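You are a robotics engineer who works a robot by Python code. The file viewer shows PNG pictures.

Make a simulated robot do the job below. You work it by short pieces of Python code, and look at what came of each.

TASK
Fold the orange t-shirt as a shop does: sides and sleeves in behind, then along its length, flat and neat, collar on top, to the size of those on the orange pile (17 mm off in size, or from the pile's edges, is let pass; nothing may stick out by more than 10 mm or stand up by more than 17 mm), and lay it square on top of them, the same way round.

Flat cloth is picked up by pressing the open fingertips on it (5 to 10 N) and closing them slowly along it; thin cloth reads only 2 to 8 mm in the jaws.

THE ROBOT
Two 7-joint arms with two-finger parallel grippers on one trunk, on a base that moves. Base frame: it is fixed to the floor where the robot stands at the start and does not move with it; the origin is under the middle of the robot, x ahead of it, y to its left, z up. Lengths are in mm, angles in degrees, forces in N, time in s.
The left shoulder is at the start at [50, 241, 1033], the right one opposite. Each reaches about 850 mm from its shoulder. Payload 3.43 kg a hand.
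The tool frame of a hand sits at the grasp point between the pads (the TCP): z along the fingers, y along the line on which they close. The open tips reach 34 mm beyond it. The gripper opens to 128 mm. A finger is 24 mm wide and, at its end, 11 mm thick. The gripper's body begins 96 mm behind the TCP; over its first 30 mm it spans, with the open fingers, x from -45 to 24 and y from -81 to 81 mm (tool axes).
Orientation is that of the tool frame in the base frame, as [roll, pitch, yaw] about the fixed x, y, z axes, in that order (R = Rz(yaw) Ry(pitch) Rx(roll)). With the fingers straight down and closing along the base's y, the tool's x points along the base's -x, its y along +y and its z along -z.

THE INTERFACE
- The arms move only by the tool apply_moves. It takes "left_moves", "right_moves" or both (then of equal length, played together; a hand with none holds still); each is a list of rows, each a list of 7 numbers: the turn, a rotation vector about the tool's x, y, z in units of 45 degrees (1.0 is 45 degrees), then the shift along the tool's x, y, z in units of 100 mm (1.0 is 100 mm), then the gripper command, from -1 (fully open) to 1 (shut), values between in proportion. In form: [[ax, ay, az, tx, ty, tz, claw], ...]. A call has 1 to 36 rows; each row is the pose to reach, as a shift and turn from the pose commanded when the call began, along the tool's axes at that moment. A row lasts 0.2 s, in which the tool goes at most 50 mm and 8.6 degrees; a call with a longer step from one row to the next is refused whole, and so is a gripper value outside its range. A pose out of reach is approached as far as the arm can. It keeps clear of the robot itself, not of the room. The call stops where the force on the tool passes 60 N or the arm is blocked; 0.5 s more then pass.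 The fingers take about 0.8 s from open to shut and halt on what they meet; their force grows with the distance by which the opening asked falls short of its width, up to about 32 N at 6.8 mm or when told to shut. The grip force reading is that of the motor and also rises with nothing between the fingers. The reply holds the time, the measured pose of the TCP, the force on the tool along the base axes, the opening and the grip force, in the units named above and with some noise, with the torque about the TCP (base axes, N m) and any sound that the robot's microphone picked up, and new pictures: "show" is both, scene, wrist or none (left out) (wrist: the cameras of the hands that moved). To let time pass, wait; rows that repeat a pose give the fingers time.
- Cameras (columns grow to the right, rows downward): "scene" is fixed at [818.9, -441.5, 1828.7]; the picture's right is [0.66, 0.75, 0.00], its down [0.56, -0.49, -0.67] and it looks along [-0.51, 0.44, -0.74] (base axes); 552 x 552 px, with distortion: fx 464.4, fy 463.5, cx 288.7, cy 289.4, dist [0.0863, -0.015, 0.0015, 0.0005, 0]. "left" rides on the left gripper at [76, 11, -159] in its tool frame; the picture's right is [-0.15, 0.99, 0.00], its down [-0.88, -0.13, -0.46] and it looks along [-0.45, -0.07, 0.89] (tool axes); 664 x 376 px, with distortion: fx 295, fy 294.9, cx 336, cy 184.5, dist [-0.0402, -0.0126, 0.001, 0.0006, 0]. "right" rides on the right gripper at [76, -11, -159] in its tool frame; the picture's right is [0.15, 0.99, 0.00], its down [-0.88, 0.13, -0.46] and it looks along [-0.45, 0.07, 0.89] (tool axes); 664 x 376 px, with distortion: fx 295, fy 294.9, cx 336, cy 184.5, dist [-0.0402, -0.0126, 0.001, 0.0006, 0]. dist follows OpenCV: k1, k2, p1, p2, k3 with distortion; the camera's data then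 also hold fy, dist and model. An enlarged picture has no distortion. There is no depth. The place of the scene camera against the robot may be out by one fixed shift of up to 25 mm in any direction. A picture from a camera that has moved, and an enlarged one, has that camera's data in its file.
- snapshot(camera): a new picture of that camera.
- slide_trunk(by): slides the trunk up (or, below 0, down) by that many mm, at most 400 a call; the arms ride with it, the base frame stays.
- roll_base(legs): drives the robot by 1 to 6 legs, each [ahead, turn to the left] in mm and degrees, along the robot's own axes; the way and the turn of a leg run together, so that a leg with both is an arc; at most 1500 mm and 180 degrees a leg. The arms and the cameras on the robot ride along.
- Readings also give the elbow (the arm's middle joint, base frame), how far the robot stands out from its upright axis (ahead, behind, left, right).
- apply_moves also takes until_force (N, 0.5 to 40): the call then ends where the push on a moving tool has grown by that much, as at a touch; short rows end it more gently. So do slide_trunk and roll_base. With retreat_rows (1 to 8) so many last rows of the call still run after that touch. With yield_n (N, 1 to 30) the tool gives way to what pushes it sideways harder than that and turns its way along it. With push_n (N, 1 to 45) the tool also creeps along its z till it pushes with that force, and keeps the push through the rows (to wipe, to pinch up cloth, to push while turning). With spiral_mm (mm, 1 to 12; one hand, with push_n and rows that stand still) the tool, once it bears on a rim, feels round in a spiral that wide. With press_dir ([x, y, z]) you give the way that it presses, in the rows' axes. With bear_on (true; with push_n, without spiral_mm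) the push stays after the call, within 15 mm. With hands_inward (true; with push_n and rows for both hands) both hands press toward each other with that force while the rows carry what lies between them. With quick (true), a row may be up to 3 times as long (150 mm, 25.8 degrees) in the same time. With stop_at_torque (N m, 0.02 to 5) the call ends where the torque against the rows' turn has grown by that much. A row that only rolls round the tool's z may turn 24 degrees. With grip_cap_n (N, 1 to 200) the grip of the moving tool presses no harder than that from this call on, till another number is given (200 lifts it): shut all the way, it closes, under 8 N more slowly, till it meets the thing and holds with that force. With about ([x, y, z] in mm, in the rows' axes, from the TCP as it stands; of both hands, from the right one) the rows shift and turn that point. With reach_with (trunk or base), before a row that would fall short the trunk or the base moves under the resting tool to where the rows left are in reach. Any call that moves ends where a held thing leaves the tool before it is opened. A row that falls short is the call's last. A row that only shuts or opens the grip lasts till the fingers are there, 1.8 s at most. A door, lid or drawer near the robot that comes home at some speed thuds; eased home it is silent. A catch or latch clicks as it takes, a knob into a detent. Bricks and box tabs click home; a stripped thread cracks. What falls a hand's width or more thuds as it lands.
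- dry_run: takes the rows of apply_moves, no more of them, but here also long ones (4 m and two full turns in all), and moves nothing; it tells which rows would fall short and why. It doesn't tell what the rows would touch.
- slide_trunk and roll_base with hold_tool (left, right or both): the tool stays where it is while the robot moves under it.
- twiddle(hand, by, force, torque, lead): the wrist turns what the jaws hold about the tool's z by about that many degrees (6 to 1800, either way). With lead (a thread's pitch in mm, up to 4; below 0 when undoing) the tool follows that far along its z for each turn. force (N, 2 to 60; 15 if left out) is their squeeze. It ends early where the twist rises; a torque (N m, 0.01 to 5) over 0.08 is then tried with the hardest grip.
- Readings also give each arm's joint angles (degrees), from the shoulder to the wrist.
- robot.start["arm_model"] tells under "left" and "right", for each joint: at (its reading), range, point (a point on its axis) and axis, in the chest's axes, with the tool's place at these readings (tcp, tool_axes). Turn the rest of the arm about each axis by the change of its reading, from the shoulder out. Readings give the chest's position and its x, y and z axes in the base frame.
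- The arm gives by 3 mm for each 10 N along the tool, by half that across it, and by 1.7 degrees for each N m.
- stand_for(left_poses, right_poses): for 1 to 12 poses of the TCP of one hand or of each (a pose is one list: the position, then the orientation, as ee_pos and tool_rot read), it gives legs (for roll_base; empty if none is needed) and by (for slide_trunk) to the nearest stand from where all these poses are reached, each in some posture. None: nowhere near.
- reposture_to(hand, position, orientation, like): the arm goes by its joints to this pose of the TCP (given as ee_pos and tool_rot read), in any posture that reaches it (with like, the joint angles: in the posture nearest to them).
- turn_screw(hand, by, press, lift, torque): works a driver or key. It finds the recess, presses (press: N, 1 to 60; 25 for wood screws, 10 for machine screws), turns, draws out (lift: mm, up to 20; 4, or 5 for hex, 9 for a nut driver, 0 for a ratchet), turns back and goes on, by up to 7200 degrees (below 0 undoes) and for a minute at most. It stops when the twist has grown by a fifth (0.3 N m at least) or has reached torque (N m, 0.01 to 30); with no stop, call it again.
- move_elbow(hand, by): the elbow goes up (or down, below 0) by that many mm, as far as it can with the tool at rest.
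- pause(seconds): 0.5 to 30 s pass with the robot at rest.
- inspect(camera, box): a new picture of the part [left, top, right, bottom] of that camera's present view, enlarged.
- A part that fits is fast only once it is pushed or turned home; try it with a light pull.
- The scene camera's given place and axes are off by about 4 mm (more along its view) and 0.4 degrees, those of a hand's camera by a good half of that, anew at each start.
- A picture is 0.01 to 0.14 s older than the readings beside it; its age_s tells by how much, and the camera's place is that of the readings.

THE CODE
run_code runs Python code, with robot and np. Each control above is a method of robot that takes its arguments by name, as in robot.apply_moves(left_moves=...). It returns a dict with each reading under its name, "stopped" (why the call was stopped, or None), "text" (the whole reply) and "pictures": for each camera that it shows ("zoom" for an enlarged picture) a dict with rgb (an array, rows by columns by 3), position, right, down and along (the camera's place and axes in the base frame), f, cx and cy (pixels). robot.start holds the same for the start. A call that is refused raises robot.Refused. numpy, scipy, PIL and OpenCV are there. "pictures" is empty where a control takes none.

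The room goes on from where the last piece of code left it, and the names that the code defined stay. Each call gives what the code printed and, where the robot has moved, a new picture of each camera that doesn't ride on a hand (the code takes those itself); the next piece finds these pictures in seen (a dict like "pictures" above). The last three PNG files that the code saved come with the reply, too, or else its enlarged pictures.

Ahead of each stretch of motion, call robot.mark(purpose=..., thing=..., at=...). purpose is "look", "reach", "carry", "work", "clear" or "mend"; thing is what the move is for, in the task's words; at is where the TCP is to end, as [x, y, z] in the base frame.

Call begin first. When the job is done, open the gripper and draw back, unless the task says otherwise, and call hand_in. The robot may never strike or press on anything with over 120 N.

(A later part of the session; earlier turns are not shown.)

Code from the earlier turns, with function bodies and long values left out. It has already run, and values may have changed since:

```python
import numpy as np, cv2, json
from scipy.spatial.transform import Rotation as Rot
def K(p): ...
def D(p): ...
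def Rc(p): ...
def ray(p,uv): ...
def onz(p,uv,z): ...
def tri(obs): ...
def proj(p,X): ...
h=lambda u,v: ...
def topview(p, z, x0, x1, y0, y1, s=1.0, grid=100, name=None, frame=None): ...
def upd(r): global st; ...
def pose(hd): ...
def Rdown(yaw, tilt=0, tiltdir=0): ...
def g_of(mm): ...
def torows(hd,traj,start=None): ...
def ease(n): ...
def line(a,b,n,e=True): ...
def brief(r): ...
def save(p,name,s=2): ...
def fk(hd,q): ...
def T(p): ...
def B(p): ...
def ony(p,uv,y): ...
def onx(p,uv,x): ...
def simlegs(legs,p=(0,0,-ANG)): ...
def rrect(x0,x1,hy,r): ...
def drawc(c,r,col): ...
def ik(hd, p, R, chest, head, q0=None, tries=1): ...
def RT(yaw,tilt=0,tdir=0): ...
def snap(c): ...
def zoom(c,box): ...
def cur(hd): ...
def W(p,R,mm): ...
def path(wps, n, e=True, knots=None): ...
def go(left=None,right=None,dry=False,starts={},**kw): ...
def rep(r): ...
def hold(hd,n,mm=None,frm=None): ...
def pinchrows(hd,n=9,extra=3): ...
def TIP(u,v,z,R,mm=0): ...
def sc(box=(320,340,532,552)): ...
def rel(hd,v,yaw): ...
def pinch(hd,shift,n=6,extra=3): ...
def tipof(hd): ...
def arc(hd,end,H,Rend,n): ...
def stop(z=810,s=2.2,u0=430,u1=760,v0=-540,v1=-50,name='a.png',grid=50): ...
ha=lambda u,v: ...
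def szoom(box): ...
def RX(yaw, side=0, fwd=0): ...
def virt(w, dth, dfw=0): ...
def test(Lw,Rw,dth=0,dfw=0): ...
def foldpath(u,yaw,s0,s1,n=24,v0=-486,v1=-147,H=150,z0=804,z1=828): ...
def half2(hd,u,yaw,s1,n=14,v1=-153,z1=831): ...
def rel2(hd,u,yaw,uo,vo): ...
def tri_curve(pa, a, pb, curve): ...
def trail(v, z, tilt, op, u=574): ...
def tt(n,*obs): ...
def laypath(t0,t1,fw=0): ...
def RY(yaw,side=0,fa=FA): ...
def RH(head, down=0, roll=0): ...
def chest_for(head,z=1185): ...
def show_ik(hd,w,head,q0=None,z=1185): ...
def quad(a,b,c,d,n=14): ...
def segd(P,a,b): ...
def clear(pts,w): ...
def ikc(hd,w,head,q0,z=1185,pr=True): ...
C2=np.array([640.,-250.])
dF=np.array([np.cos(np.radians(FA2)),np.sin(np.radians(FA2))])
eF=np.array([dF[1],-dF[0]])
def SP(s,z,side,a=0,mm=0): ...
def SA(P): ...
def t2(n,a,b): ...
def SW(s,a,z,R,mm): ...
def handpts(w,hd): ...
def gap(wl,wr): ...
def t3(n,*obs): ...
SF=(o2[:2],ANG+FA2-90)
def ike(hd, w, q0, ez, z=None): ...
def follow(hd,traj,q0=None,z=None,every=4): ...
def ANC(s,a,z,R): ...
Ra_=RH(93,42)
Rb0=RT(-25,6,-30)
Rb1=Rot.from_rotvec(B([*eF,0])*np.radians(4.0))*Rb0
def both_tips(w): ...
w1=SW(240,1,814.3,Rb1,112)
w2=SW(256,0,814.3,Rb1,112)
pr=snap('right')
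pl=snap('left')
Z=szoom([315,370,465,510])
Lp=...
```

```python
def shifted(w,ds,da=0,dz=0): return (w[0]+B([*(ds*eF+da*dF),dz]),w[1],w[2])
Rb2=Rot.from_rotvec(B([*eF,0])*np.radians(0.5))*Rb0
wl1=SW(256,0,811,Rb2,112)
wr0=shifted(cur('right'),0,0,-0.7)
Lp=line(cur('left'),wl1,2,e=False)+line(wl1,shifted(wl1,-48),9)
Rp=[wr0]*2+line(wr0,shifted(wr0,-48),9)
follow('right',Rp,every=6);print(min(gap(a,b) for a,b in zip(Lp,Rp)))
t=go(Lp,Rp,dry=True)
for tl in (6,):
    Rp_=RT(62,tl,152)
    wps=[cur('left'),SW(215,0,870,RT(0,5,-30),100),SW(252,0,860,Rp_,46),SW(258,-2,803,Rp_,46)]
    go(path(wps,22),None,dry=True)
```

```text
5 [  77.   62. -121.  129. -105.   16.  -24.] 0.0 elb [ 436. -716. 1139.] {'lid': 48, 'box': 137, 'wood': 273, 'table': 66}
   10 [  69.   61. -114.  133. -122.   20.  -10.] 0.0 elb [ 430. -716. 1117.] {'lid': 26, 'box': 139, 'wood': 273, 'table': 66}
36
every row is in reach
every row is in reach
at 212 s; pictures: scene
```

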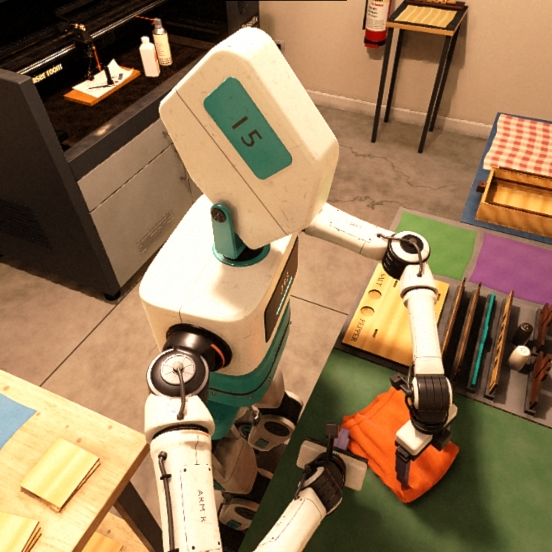

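```python
Rw2=SW(235,-140,895,RH(88,35),70)
Rp=path([cur('right'),ANC(122,-106,826,Ra_),SW(170,-135,880,RH(91,39),25),Rw2],13)
Lp=[cur('left')]*2+line(cur('left'),wl1,2,e=False)+line(wl1,shifted(wl1,-48),9)
follow('right',Rp,every=4);print(min(gap(a,b) for a,b in zip(Lp,Rp)))
t=go(Lp,Rp,dry=True)
if 'every row' in t:
    robot.mark(purpose='work',thing='orange t-shirt',at=list(map(float,Lp[-1][0])))
    r=go(Lp,Rp)
    pr=snap('right');save(pr,'r.png',2);pl=snap('left');save(pl,'l.png',2)
    Z=szoom([315,370,465,510])
    topview(Z,815,10,290,-130,130,3.2,grid=20,frame=SF,name='a.png')
```

```text
3 [  84.   71. -120.  131.  -77.   23.  -50.] 0.0 elb [ 399. -745. 1164.] {'lid': 57, 'box': 148, 'wood': 273, 'table': 106}
   7 [  84.   81. -113.  126.  -56.   33.  -71.] 0.0 elb [ 350. -767. 1171.] {'lid': 49, 'box': 129, 'wood': 273, 'table': 129}
   11 [  84.   82. -110.  118.  -43.   38.  -82.] 0.0 elb [ 345. -769. 1172.] {'lid': 50, 'box': 105, 'wood': 273, 'table': 134}
   12 [  83.   82. -110.  117.  -41.   39.  -84.] 0.0 elb [ 347. -769. 1171.] {'lid': 50, 'box': 101, 'wood': 273, 'table': 133}
29
every row is in reach
stopped None t 215.1 chest z 1184.1
left [ 605.  -230.3  844.9] [-180.0, 6.2, 179.1] F [2.7 0.2 4.9] open 111.0 0.1 elb [ 482.   58. 1135.] [  81.    6.  -99.   87. -103.   76. -130.]
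right [ 561.1 -393.3  914.2] [-179.7, -54.9, 112.1] F [-1.9  1.9 -2.8] open 70.0 0.0 elb [ 348. -768. 1168.] [  80.   82. -106.  116.  -42.   40.  -83.]
at 215 s; pictures: scene, r.png, l.png, a.png
```

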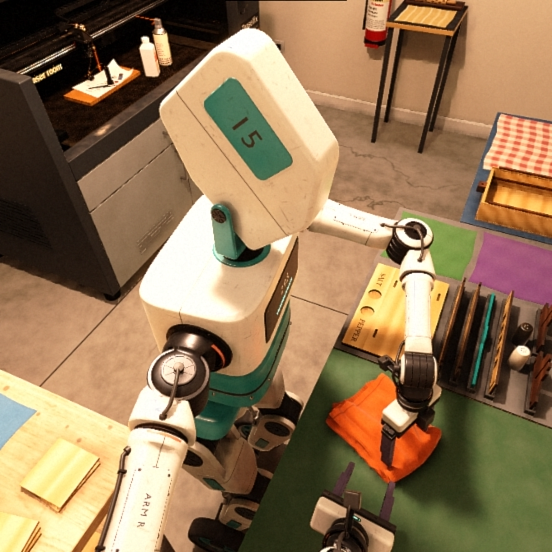

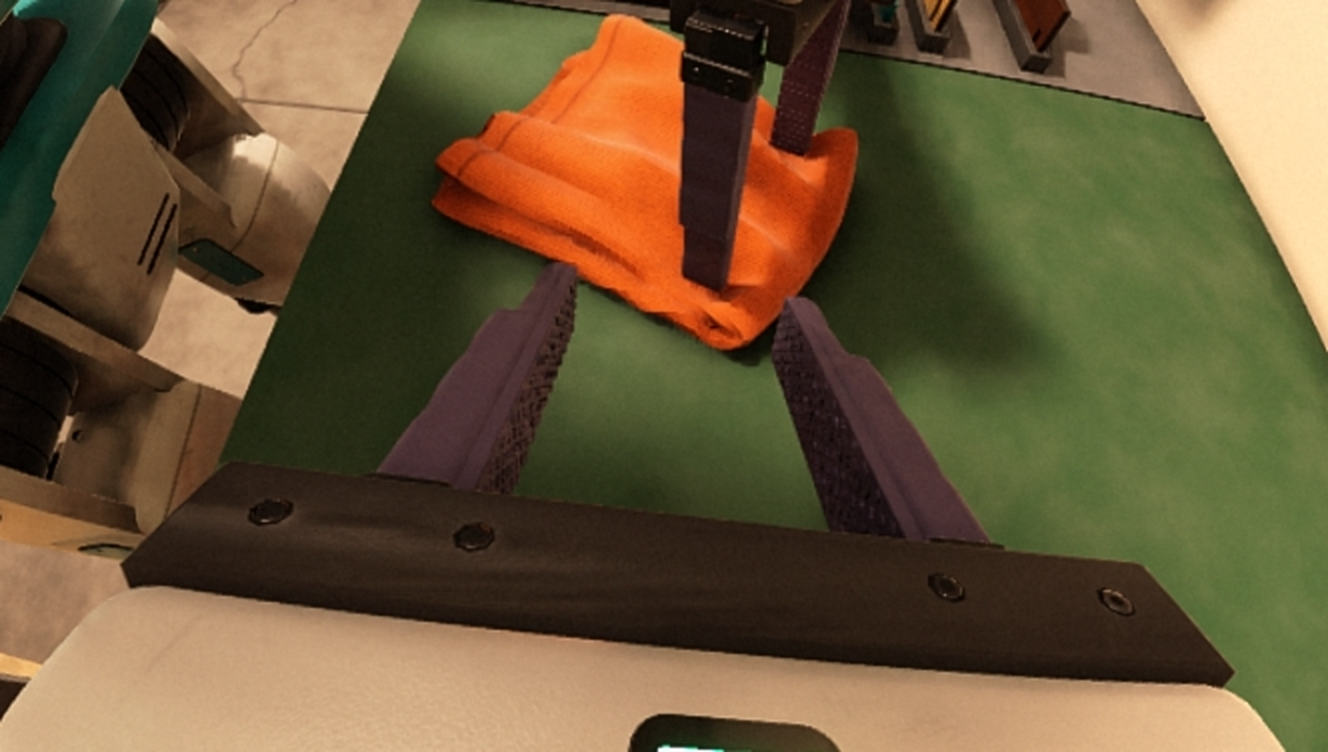

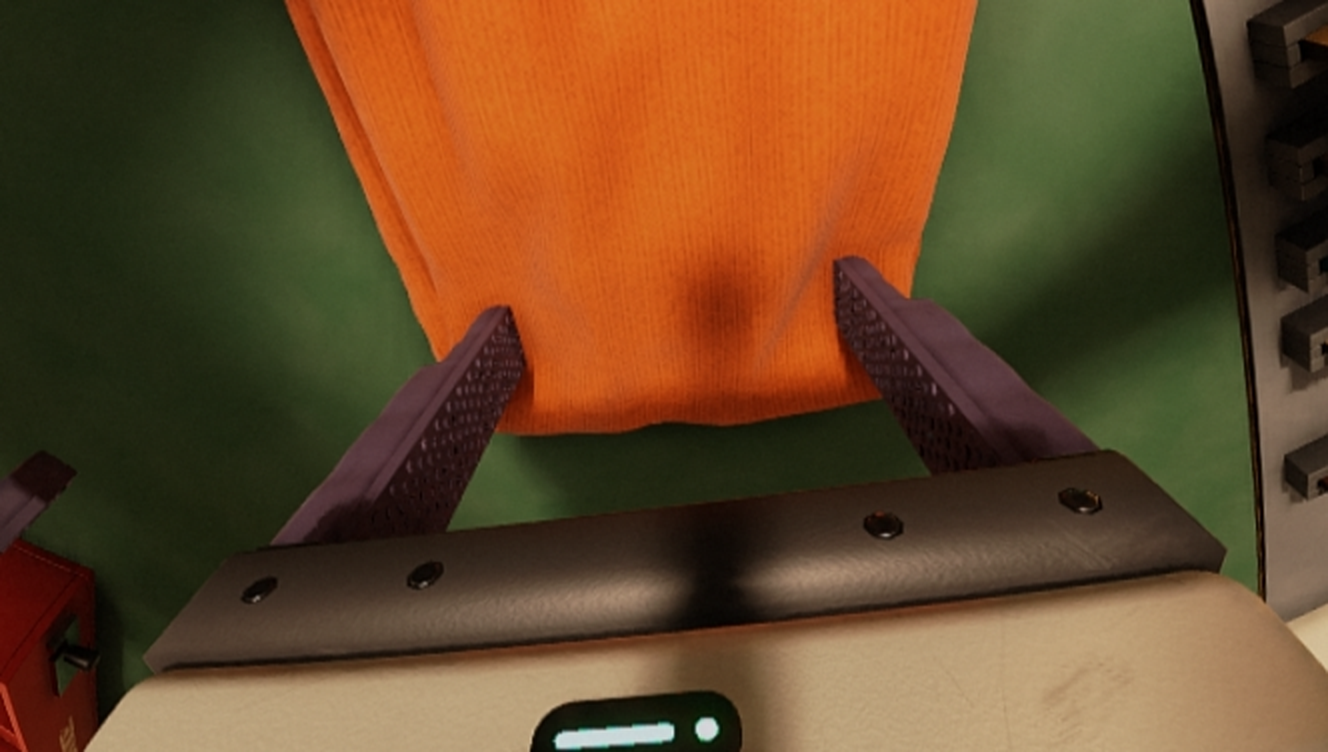

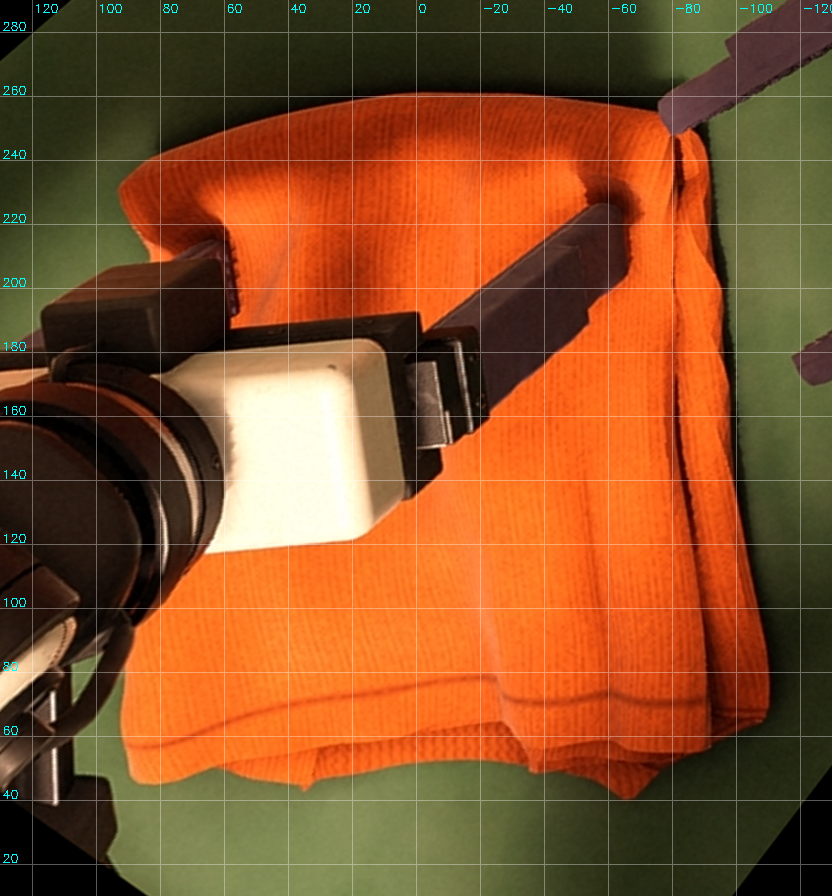

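```python
Rp_=RT(63,6,153)
wps=[cur('left'),SW(210,0,845,RT(-20,6,-30),108),SW(240,0,866,RT(20,0,0),75),SW(264,-2,852,Rp_,44),SW(266,-2,836,Rp_,44)]
Lp=path(wps,21)
print(min(gap(a,cur('right')) for a in Lp), max(np.degrees((a[1].inv()*b[1]).magnitude()) for a,b in zip(Lp,Lp[1:])))
t=go(Lp+[SW(267,-2,800,Rp_,44)],None,dry=True)
if 'every row' in t:
    robot.mark(purpose='reach',thing='orange t-shirt',at=list(map(float,SW(267,-2,802,Rp_,44)[0])))
    r=go(Lp,None)
    pr=snap('right');save(pr,'r.png',2);pl=snap('left');save(pl,'l.png',2)
    Z=szoom([315,370,465,510])
    topview(Z,815,10,290,-130,130,3.2,grid=20,frame=SF,name='a.png')
```

```text
56 5.938228407841945
every row is in reach
stopped None t 219.7 chest z 1184.1
left [ 660.  -263.8  869.3] [174.0, 0.0, -92.8] F [0.4 2.1 0.9] open 45.8 0.0 elb [ 483.  -53. 1140.] [ 82. -14. -93.  45. -92.  89. -65.]
right [ 561.2 -393.4  914.2] [-179.8, -54.9, 112.1] F [-2.3  1.5 -2.9] open 70.0 0.1 elb [ 347. -769. 1168.] [  80.   82. -106.  117.  -42.   40.  -83.]
at 220 s; pictures: scene, r.png, l.png, a.png
```

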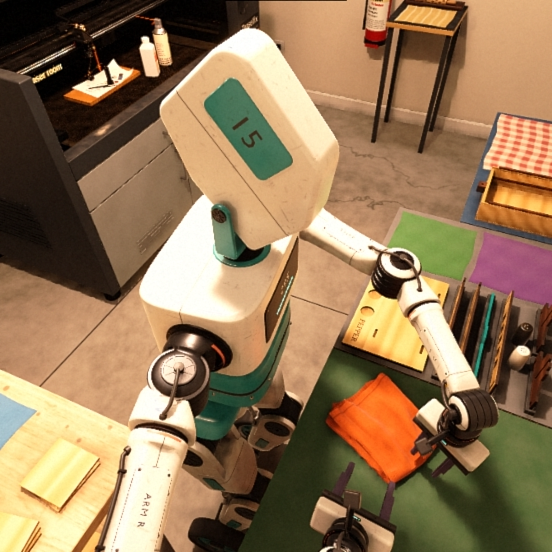

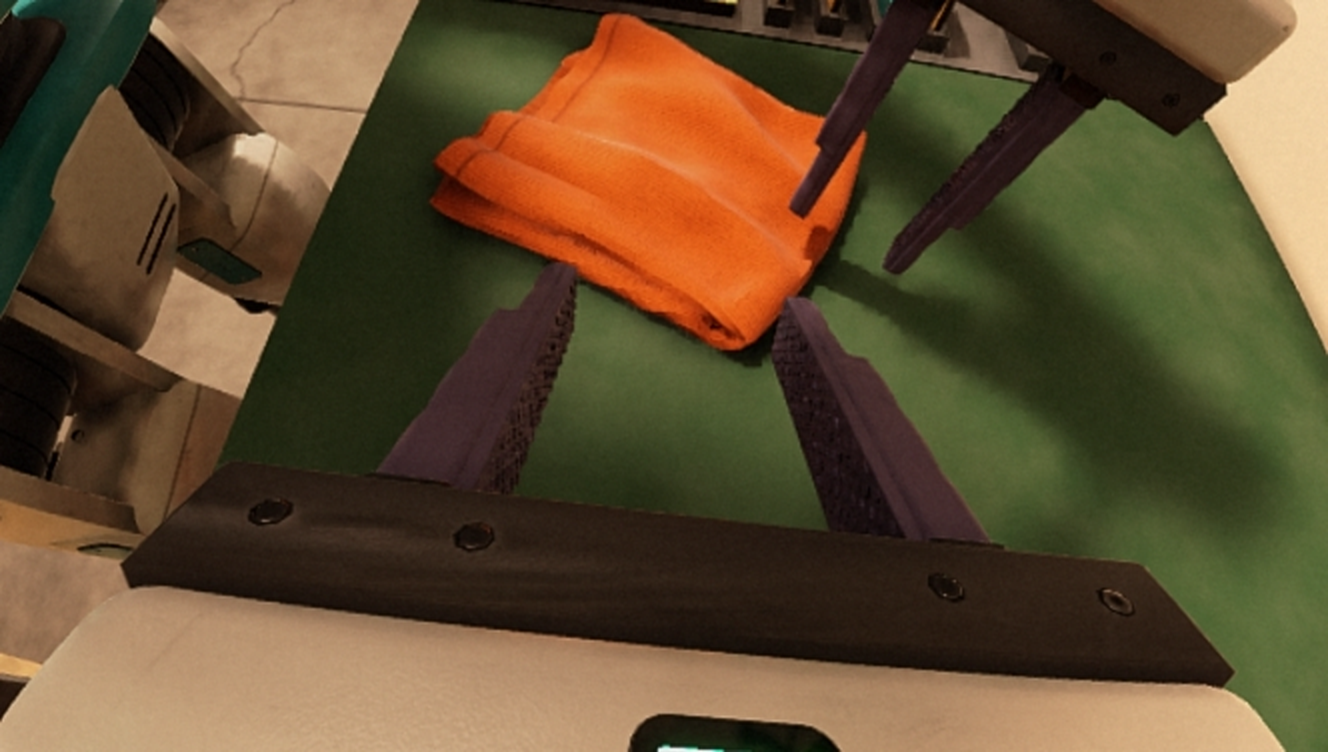

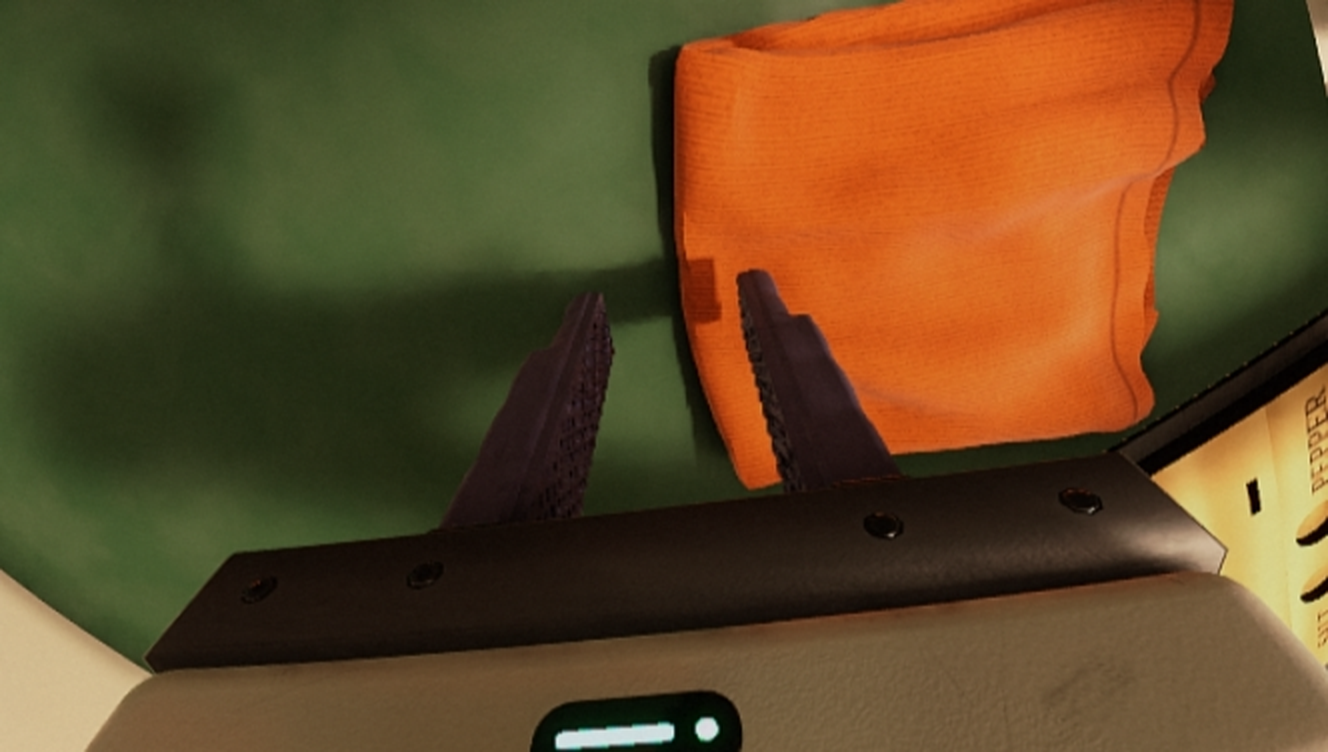

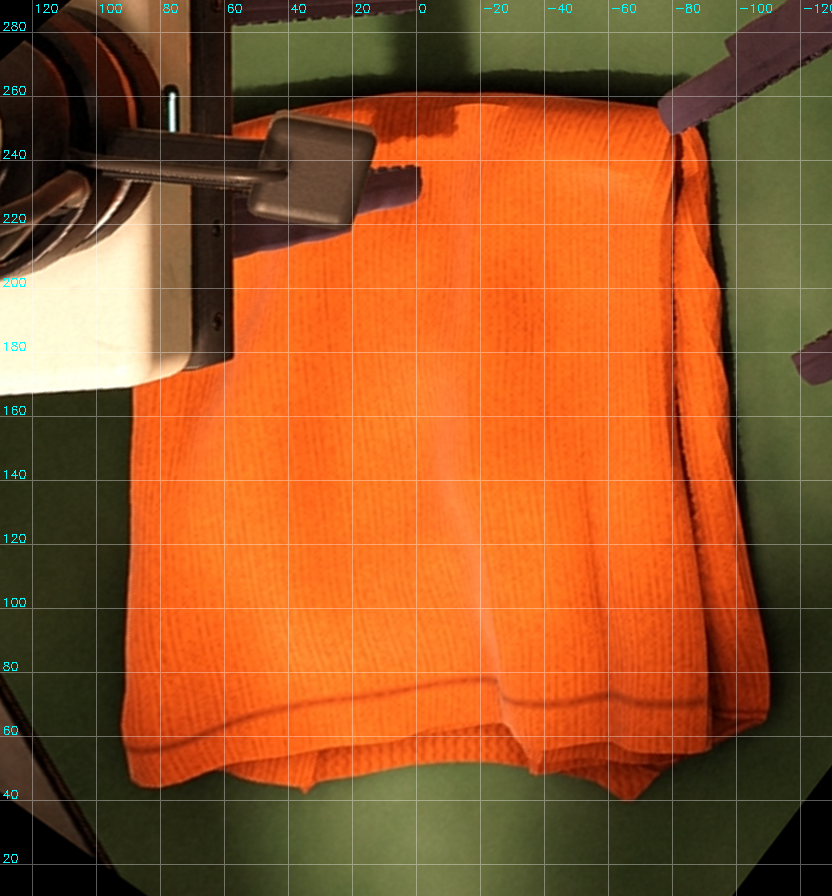

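```python
def zs(s,a,z=815): return np.array(proj(Z,B([*(C2+(s-245)*eF+a*dF),z])))
t3('fold near',(pr,(738,349),2),(pl,(683,45),2))
t3('fold far',(pr,(866,131),2),(pl,(749,488),2))
t3('hem far',(pr,(606,17),2),(pl,(1152,415),2),(Z,zs(45,88),1))
t3('shoulder near',(pr,(431,204),2),(Z,zs(66,-110),1))
t3('hem near',(pr,(434,161),2),(Z,zs(56,-92),1))
t3('tip far',(pl,(1158,314),2),(Z,zs(43,35),1))
for y in (150,230,300,380):
    x={150:675,230:676,300:682,380:700}[y];print(SA(T(onz(pl,h(x,y),814))))
topview(pl,818,10,290,-130,130,3.2,grid=20,frame=SF,name='b.png');
```

```text
fold near [ 603.  -328.8  814.4] s,a,z [252.4 -86.7 814.4] [0.4 0.4]
fold far [ 675.  -184.5  840.8] s,a,z [242.6  74.2 840.8] [0.7 0.7]
hem far [509.8 -81.1 824.3] s,a,z [ 47.8  81.2 824.3] [1.3 1.4 1.8]
shoulder near [ 429.1 -250.8  805.5] s,a,z [  62.8 -106.1  805.5] [0.5 0.5]
hem near [ 433.1 -241.3  828.8] s,a,z [ 61.5 -95.9 828.8] [1.2 1.2]
tip far [ 481.7 -114.6  807.3] s,a,z [ 40.2  38.1 807.3] [0.6 0.6]
[257.5 -54.5 814. ]
[259.7 -26.7 814. ]
[2.599e+02 6.000e-01 8.140e+02]
[255.5  36.4 814. ]
at 220 s; pictures: b.png
```

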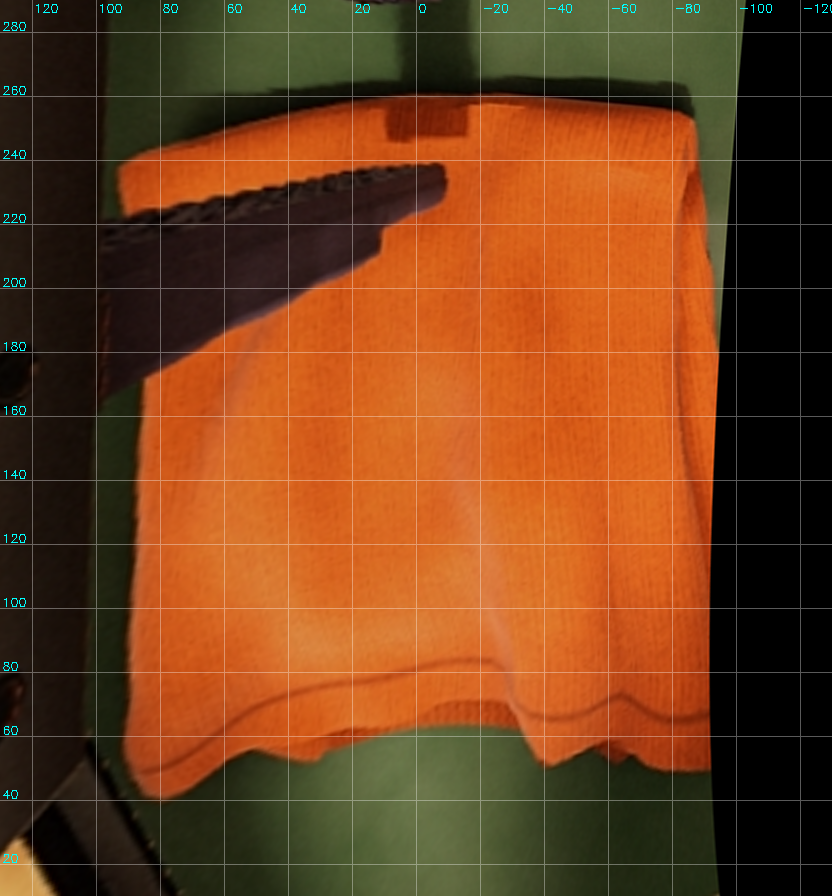

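```python
z1=zoom('left',[335,150,480,260]);save(z1,'a.png',1.5)
z2=zoom('right',[330,25,450,125]);save(z2,'b.png',1.5)
z3=zoom('right',[300,115,400,185]);save(z3,'c.png',1.5)
```

```text
at 220 s; pictures: a.png, b.png, c.png
```

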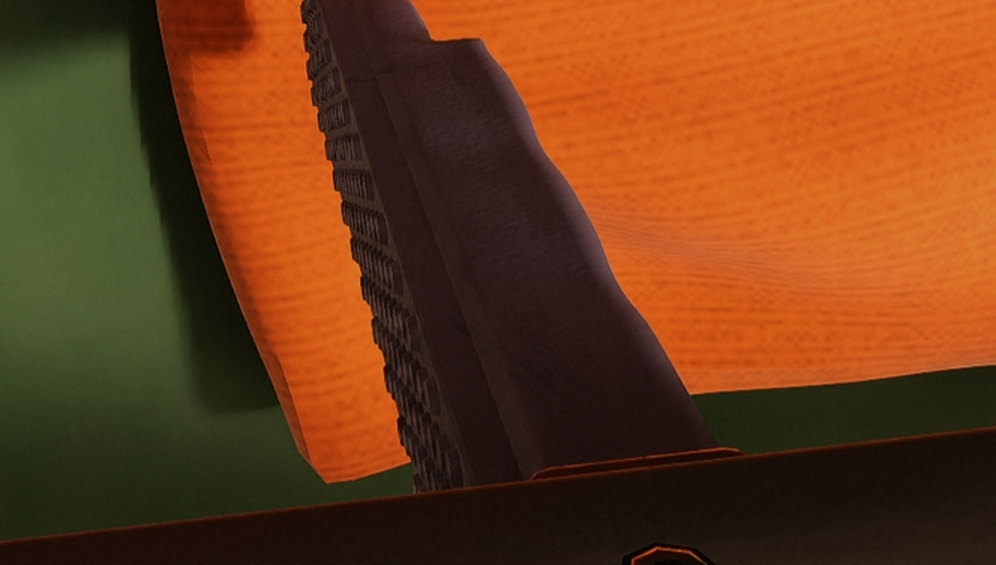

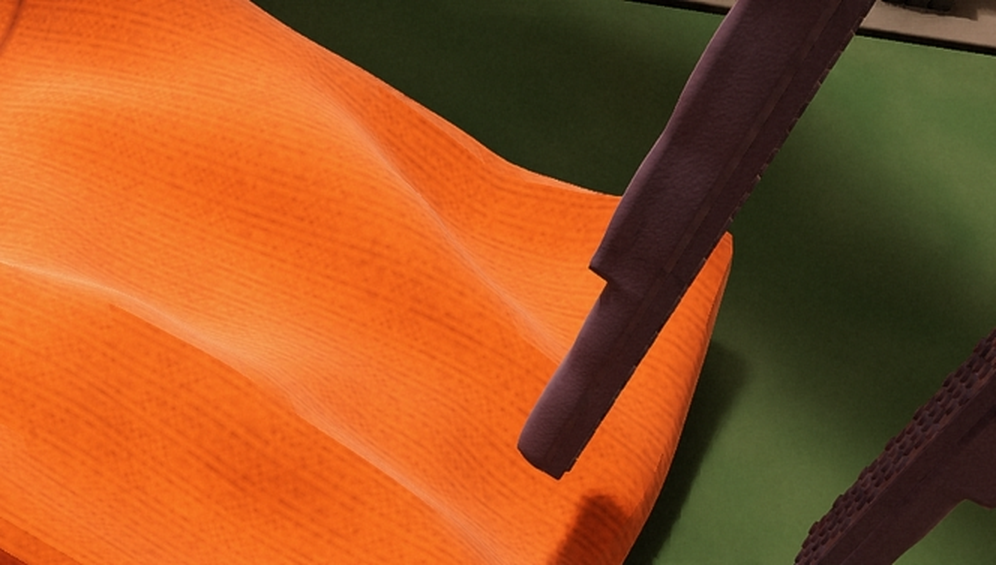

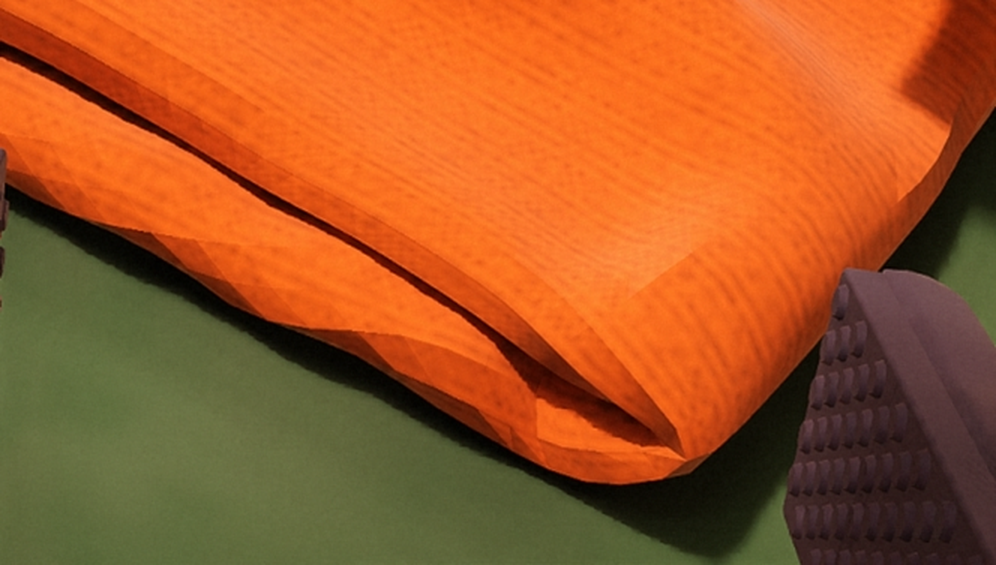

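```python
Rq=RT(66,3,153)
Lp=path([cur('left'),SW(262,30,854,Rq,44),SW(263,62,852,Rq,44),SW(267,64,828,Rq,44),SW(270,64,808,Rq,44)],11)
Lp+=[Lp[-1]]*2
Lp+=path([Lp[-1],SW(270,62,832,Rq,44),SW(267,30,848,Rp_,44),SW(265,-5,836,Rp_,44)],9)
t=go(Lp,None,dry=True)
if 'every row' in t:
    robot.mark(purpose='work',thing='orange t-shirt',at=list(map(float,Lp[10][0])))
    r=go(Lp,None)
    pr=snap('right');save(pr,'r.png',2);pl=snap('left');save(pl,'l.png',2)
    z2=zoom('right',[330,25,450,125]);save(z2,'b.png',1.5)
```

```text
every row is in reach
stopped None t 224.6 chest z 1184.1
left [ 658.1 -265.2  869.6] [173.9, 0.3, -93.0] F [0.9 1.9 1.3] open 42.8 0.0 elb [ 483.  -54. 1141.] [ 82. -14. -94.  45. -92.  89. -65.]
right [ 561.2 -393.4  914.2] [-179.8, -54.9, 112.1] F [-2.8  1.5 -2.8] open 70.0 0.3 elb [ 347. -769. 1168.] [  80.   82. -106.  117.  -42.   40.  -83.]
at 225 s; pictures: scene, r.png, l.png, b.png
```

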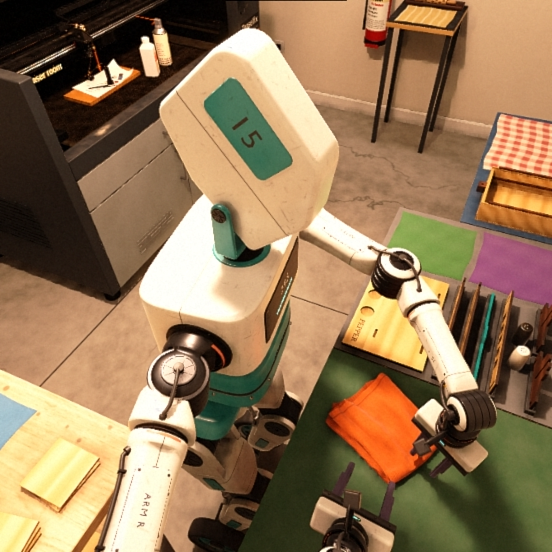

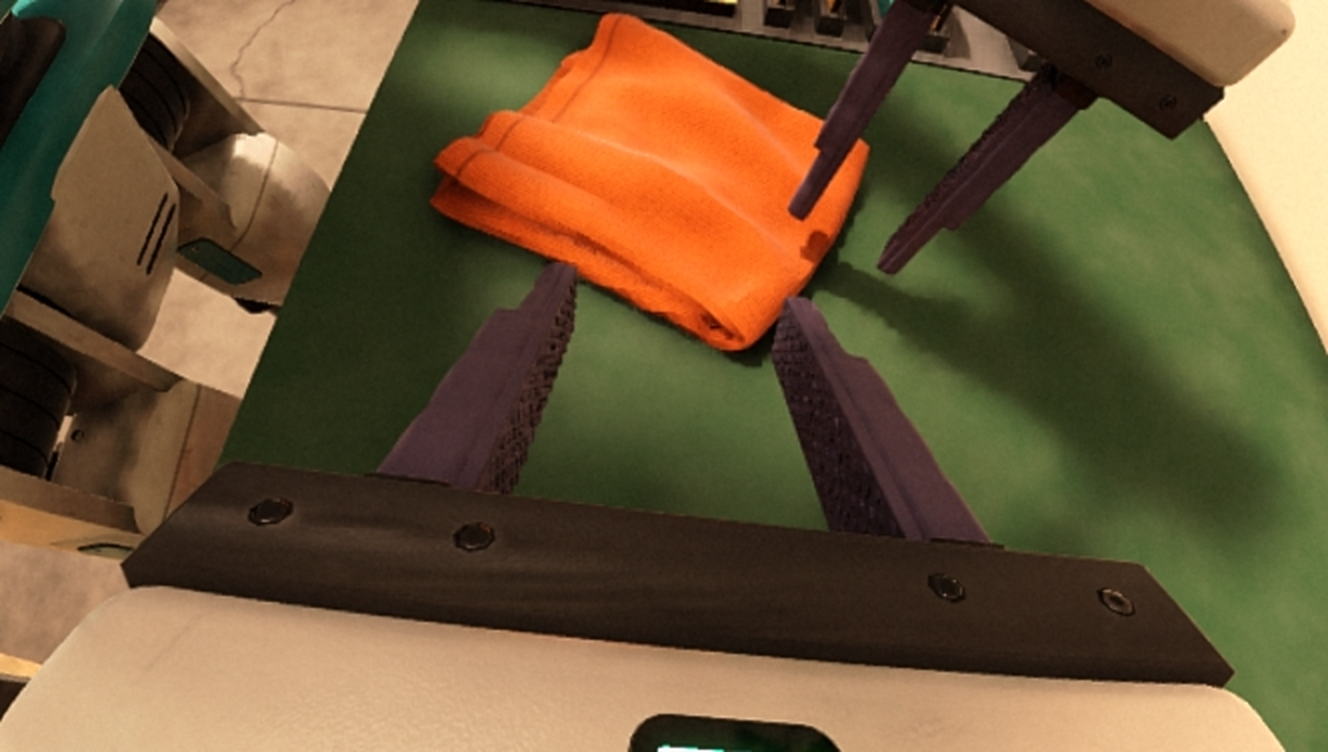

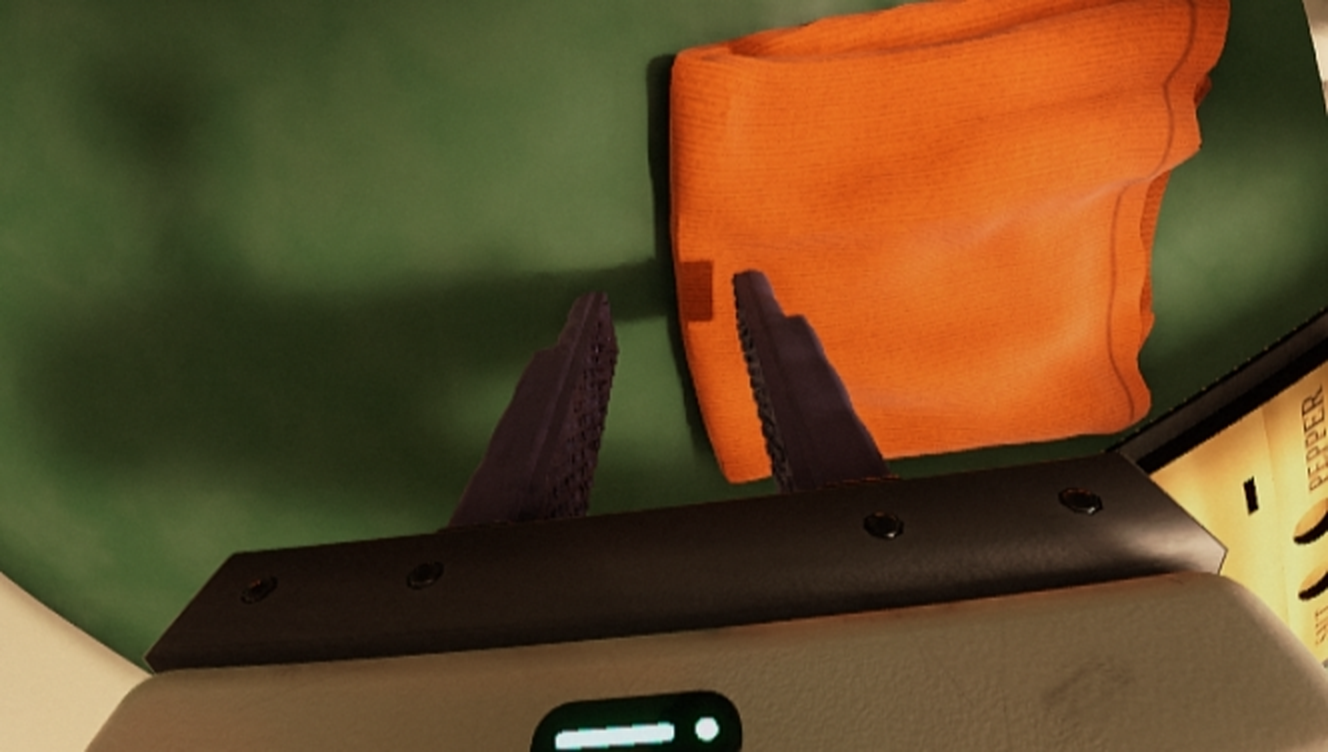

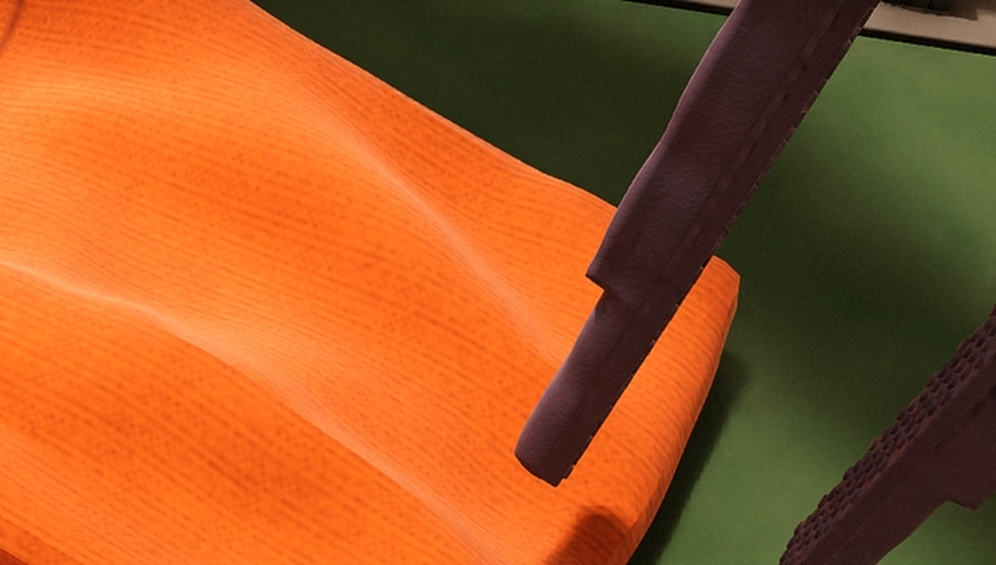

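```python
t3('fold far',(pr,(869,143),2),(pl,(730,483),2))
Lp=line(cur('left'),SW(264,-5,805.5,Rp_,43),5)
robot.mark(purpose='reach',thing='orange t-shirt',at=list(map(float,Lp[-1][0])))
r=go(Lp,None)
p_,R_=pose('left');yv=T(R_.apply([0,1,0]));print(yv, SA(tipof('left')))
```

```text
fold far [ 679.5 -187.6  834.7] s,a,z [248.   73.8 834.7] [0.2 0.2]
stopped None t 226.1 chest z 1184.1
left [ 657.  -265.9  839.5] [174.2, -0.1, -93.1] F [-0.5  1.4  4.2] open 43.0 0.2 elb [ 480.  -57. 1125.] [ 79. -15. -95.  44. -93.  86. -66.]
right [ 561.1 -393.3  914.3] [-179.8, -54.8, 112.1] F [-2.7  1.6 -2.8] open 70.0 0.0 elb [ 347. -769. 1168.] [  80.   82. -106.  117.  -42.   40.  -83.]
[-0.9  0.5  0.1] [264.2  -5.4 805.7]
at 226 s; pictures: scene
```

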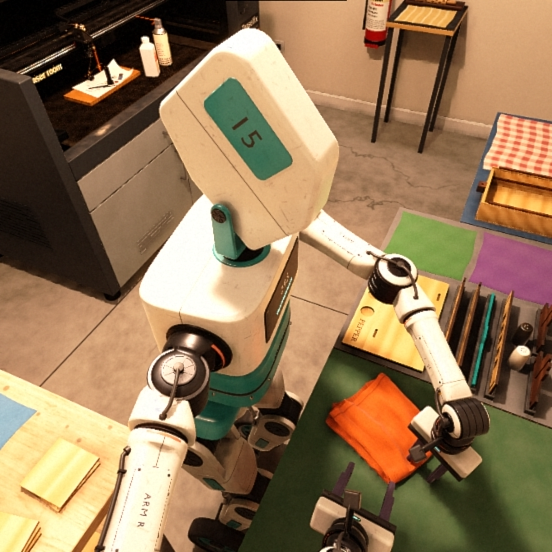

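```python
sh=21*np.array([np.cos(np.radians(153)),np.sin(np.radians(153))])
Lp=[cur('left')]*4+pinch('left',sh,7,3)
robot.mark(purpose='reach',thing='orange t-shirt',at=list(map(float,Lp[-1][0])))
r=go(Lp,None,push_n=7)
print(SA(tipof('left')))
pr=snap('right');save(pr,'r.png',2);pl=snap('left');save(pl,'l.png',2)
z2=zoom('right',[330,60,450,180]);save(z2,'b.png',1.5)
```

```text
stopped None t 229.0 chest z 1184.1
left [ 638.5 -256.8  837.2] [174.3, -0.3, -92.8] F [ 1.7 -0.6  7.5] open 2.3 32.3 elb [ 483.  -29. 1123.] [ 79. -10. -96.  54. -94.  85. -60.]
right [ 560.9 -393.4  914.3] [-179.9, -54.9, 112.2] F [-2.8  1.6 -2.9] open 70.0 0.1 elb [ 347. -769. 1168.] [  80.   82. -106.  117.  -42.   40.  -83.]
[243.7  -7.  803.4]
at 229 s; pictures: scene, r.png, l.png, b.png
```

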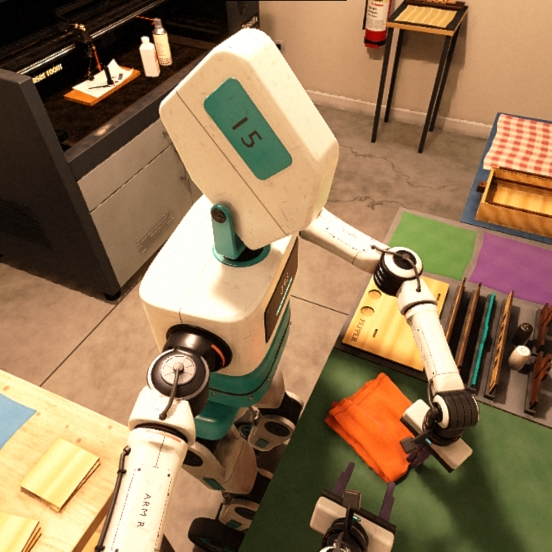

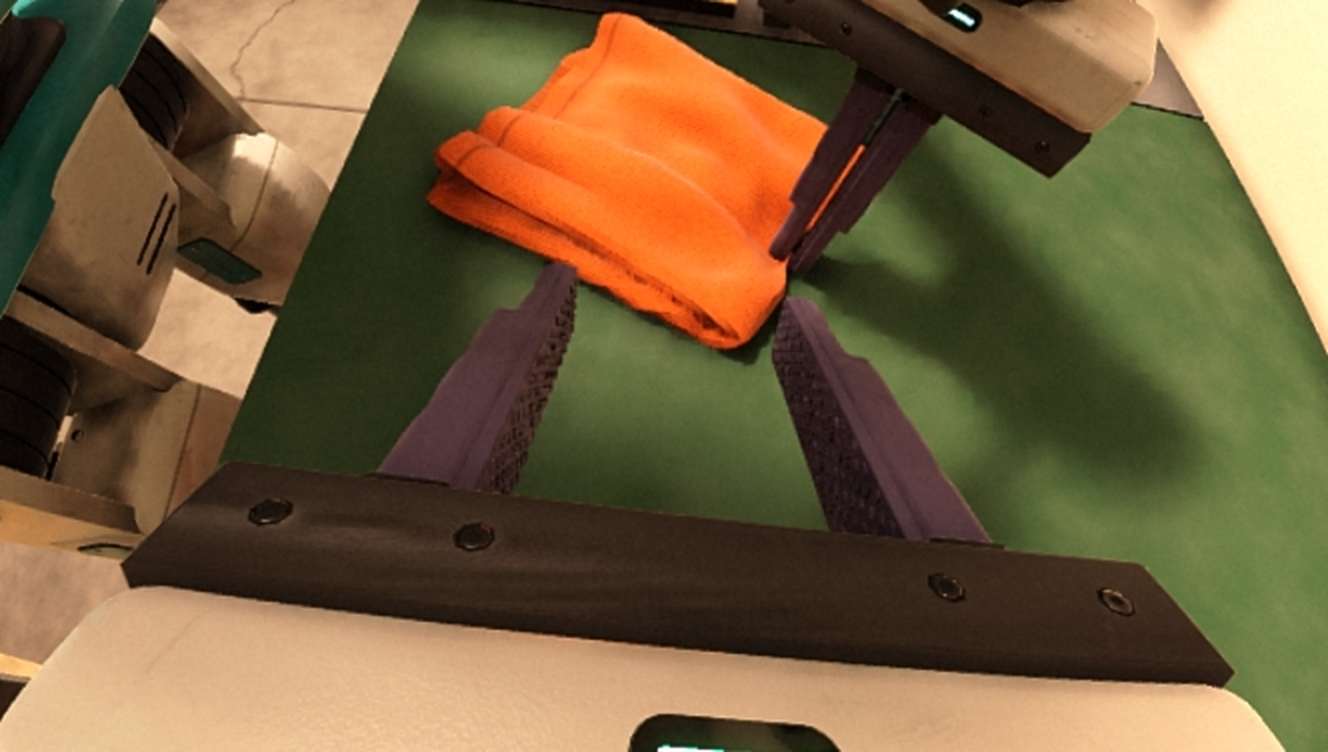

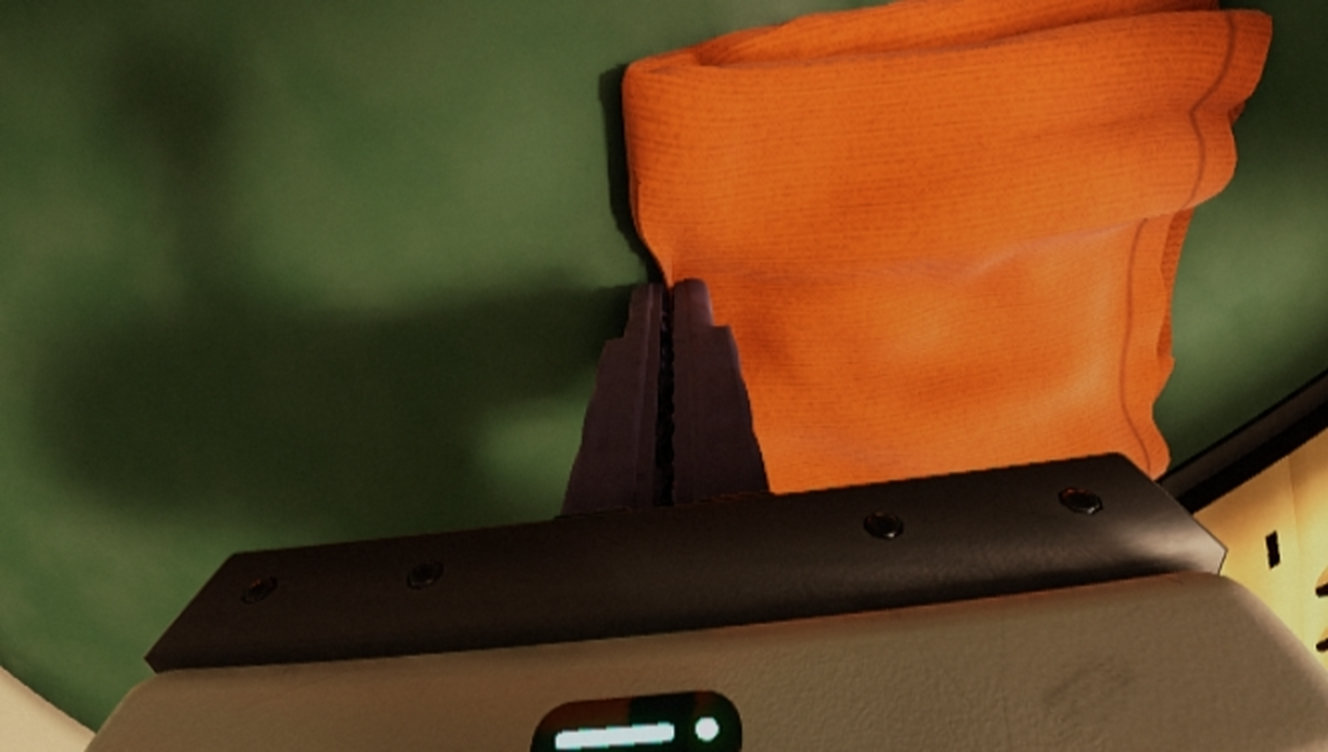

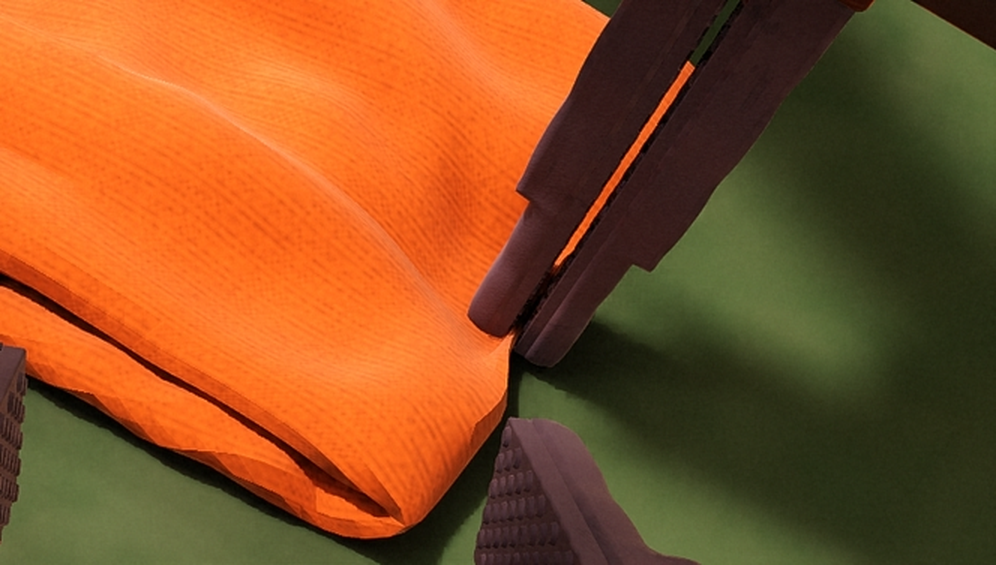

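```python
Rv=RT(63,0,0)
Lp=path([cur('left'),SW(240,-7,822,RT(63,5,153),0),SW(222,-8,853,RT(63,3,153),0),SW(192,-9,886,Rv,0)],12)
t=go(Lp,None,dry=True)
if 'every row' in t:
    robot.mark(purpose='carry',thing='orange t-shirt',at=list(map(float,Lp[-1][0])))
    r=go(Lp,None)
    pr=snap('right');save(pr,'r.png',2);pl=snap('left');save(pl,'l.png',2)
    Z=szoom([315,370,455,500]);save(Z,'c.png',1.5)
```

```text
every row is in reach
stopped None t 231.8 chest z 1184.1
left [ 589.  -231.   917.6] [179.6, -0.2, -92.9] F [-1.3 -0.6  0.3] open 2.2 32.5 elb [ 487.   50. 1165.] [ 87.   5. -92.  86. -93.  88. -44.]
right [ 561.2 -393.7  914.2] [-179.8, -54.9, 112.1] F [-2.6  0.8 -2.1] open 70.0 0.1 elb [ 347. -769. 1168.] [  80.   82. -106.  117.  -42.   40.  -83.]
at 232 s; pictures: scene, r.png, l.png, c.png
```

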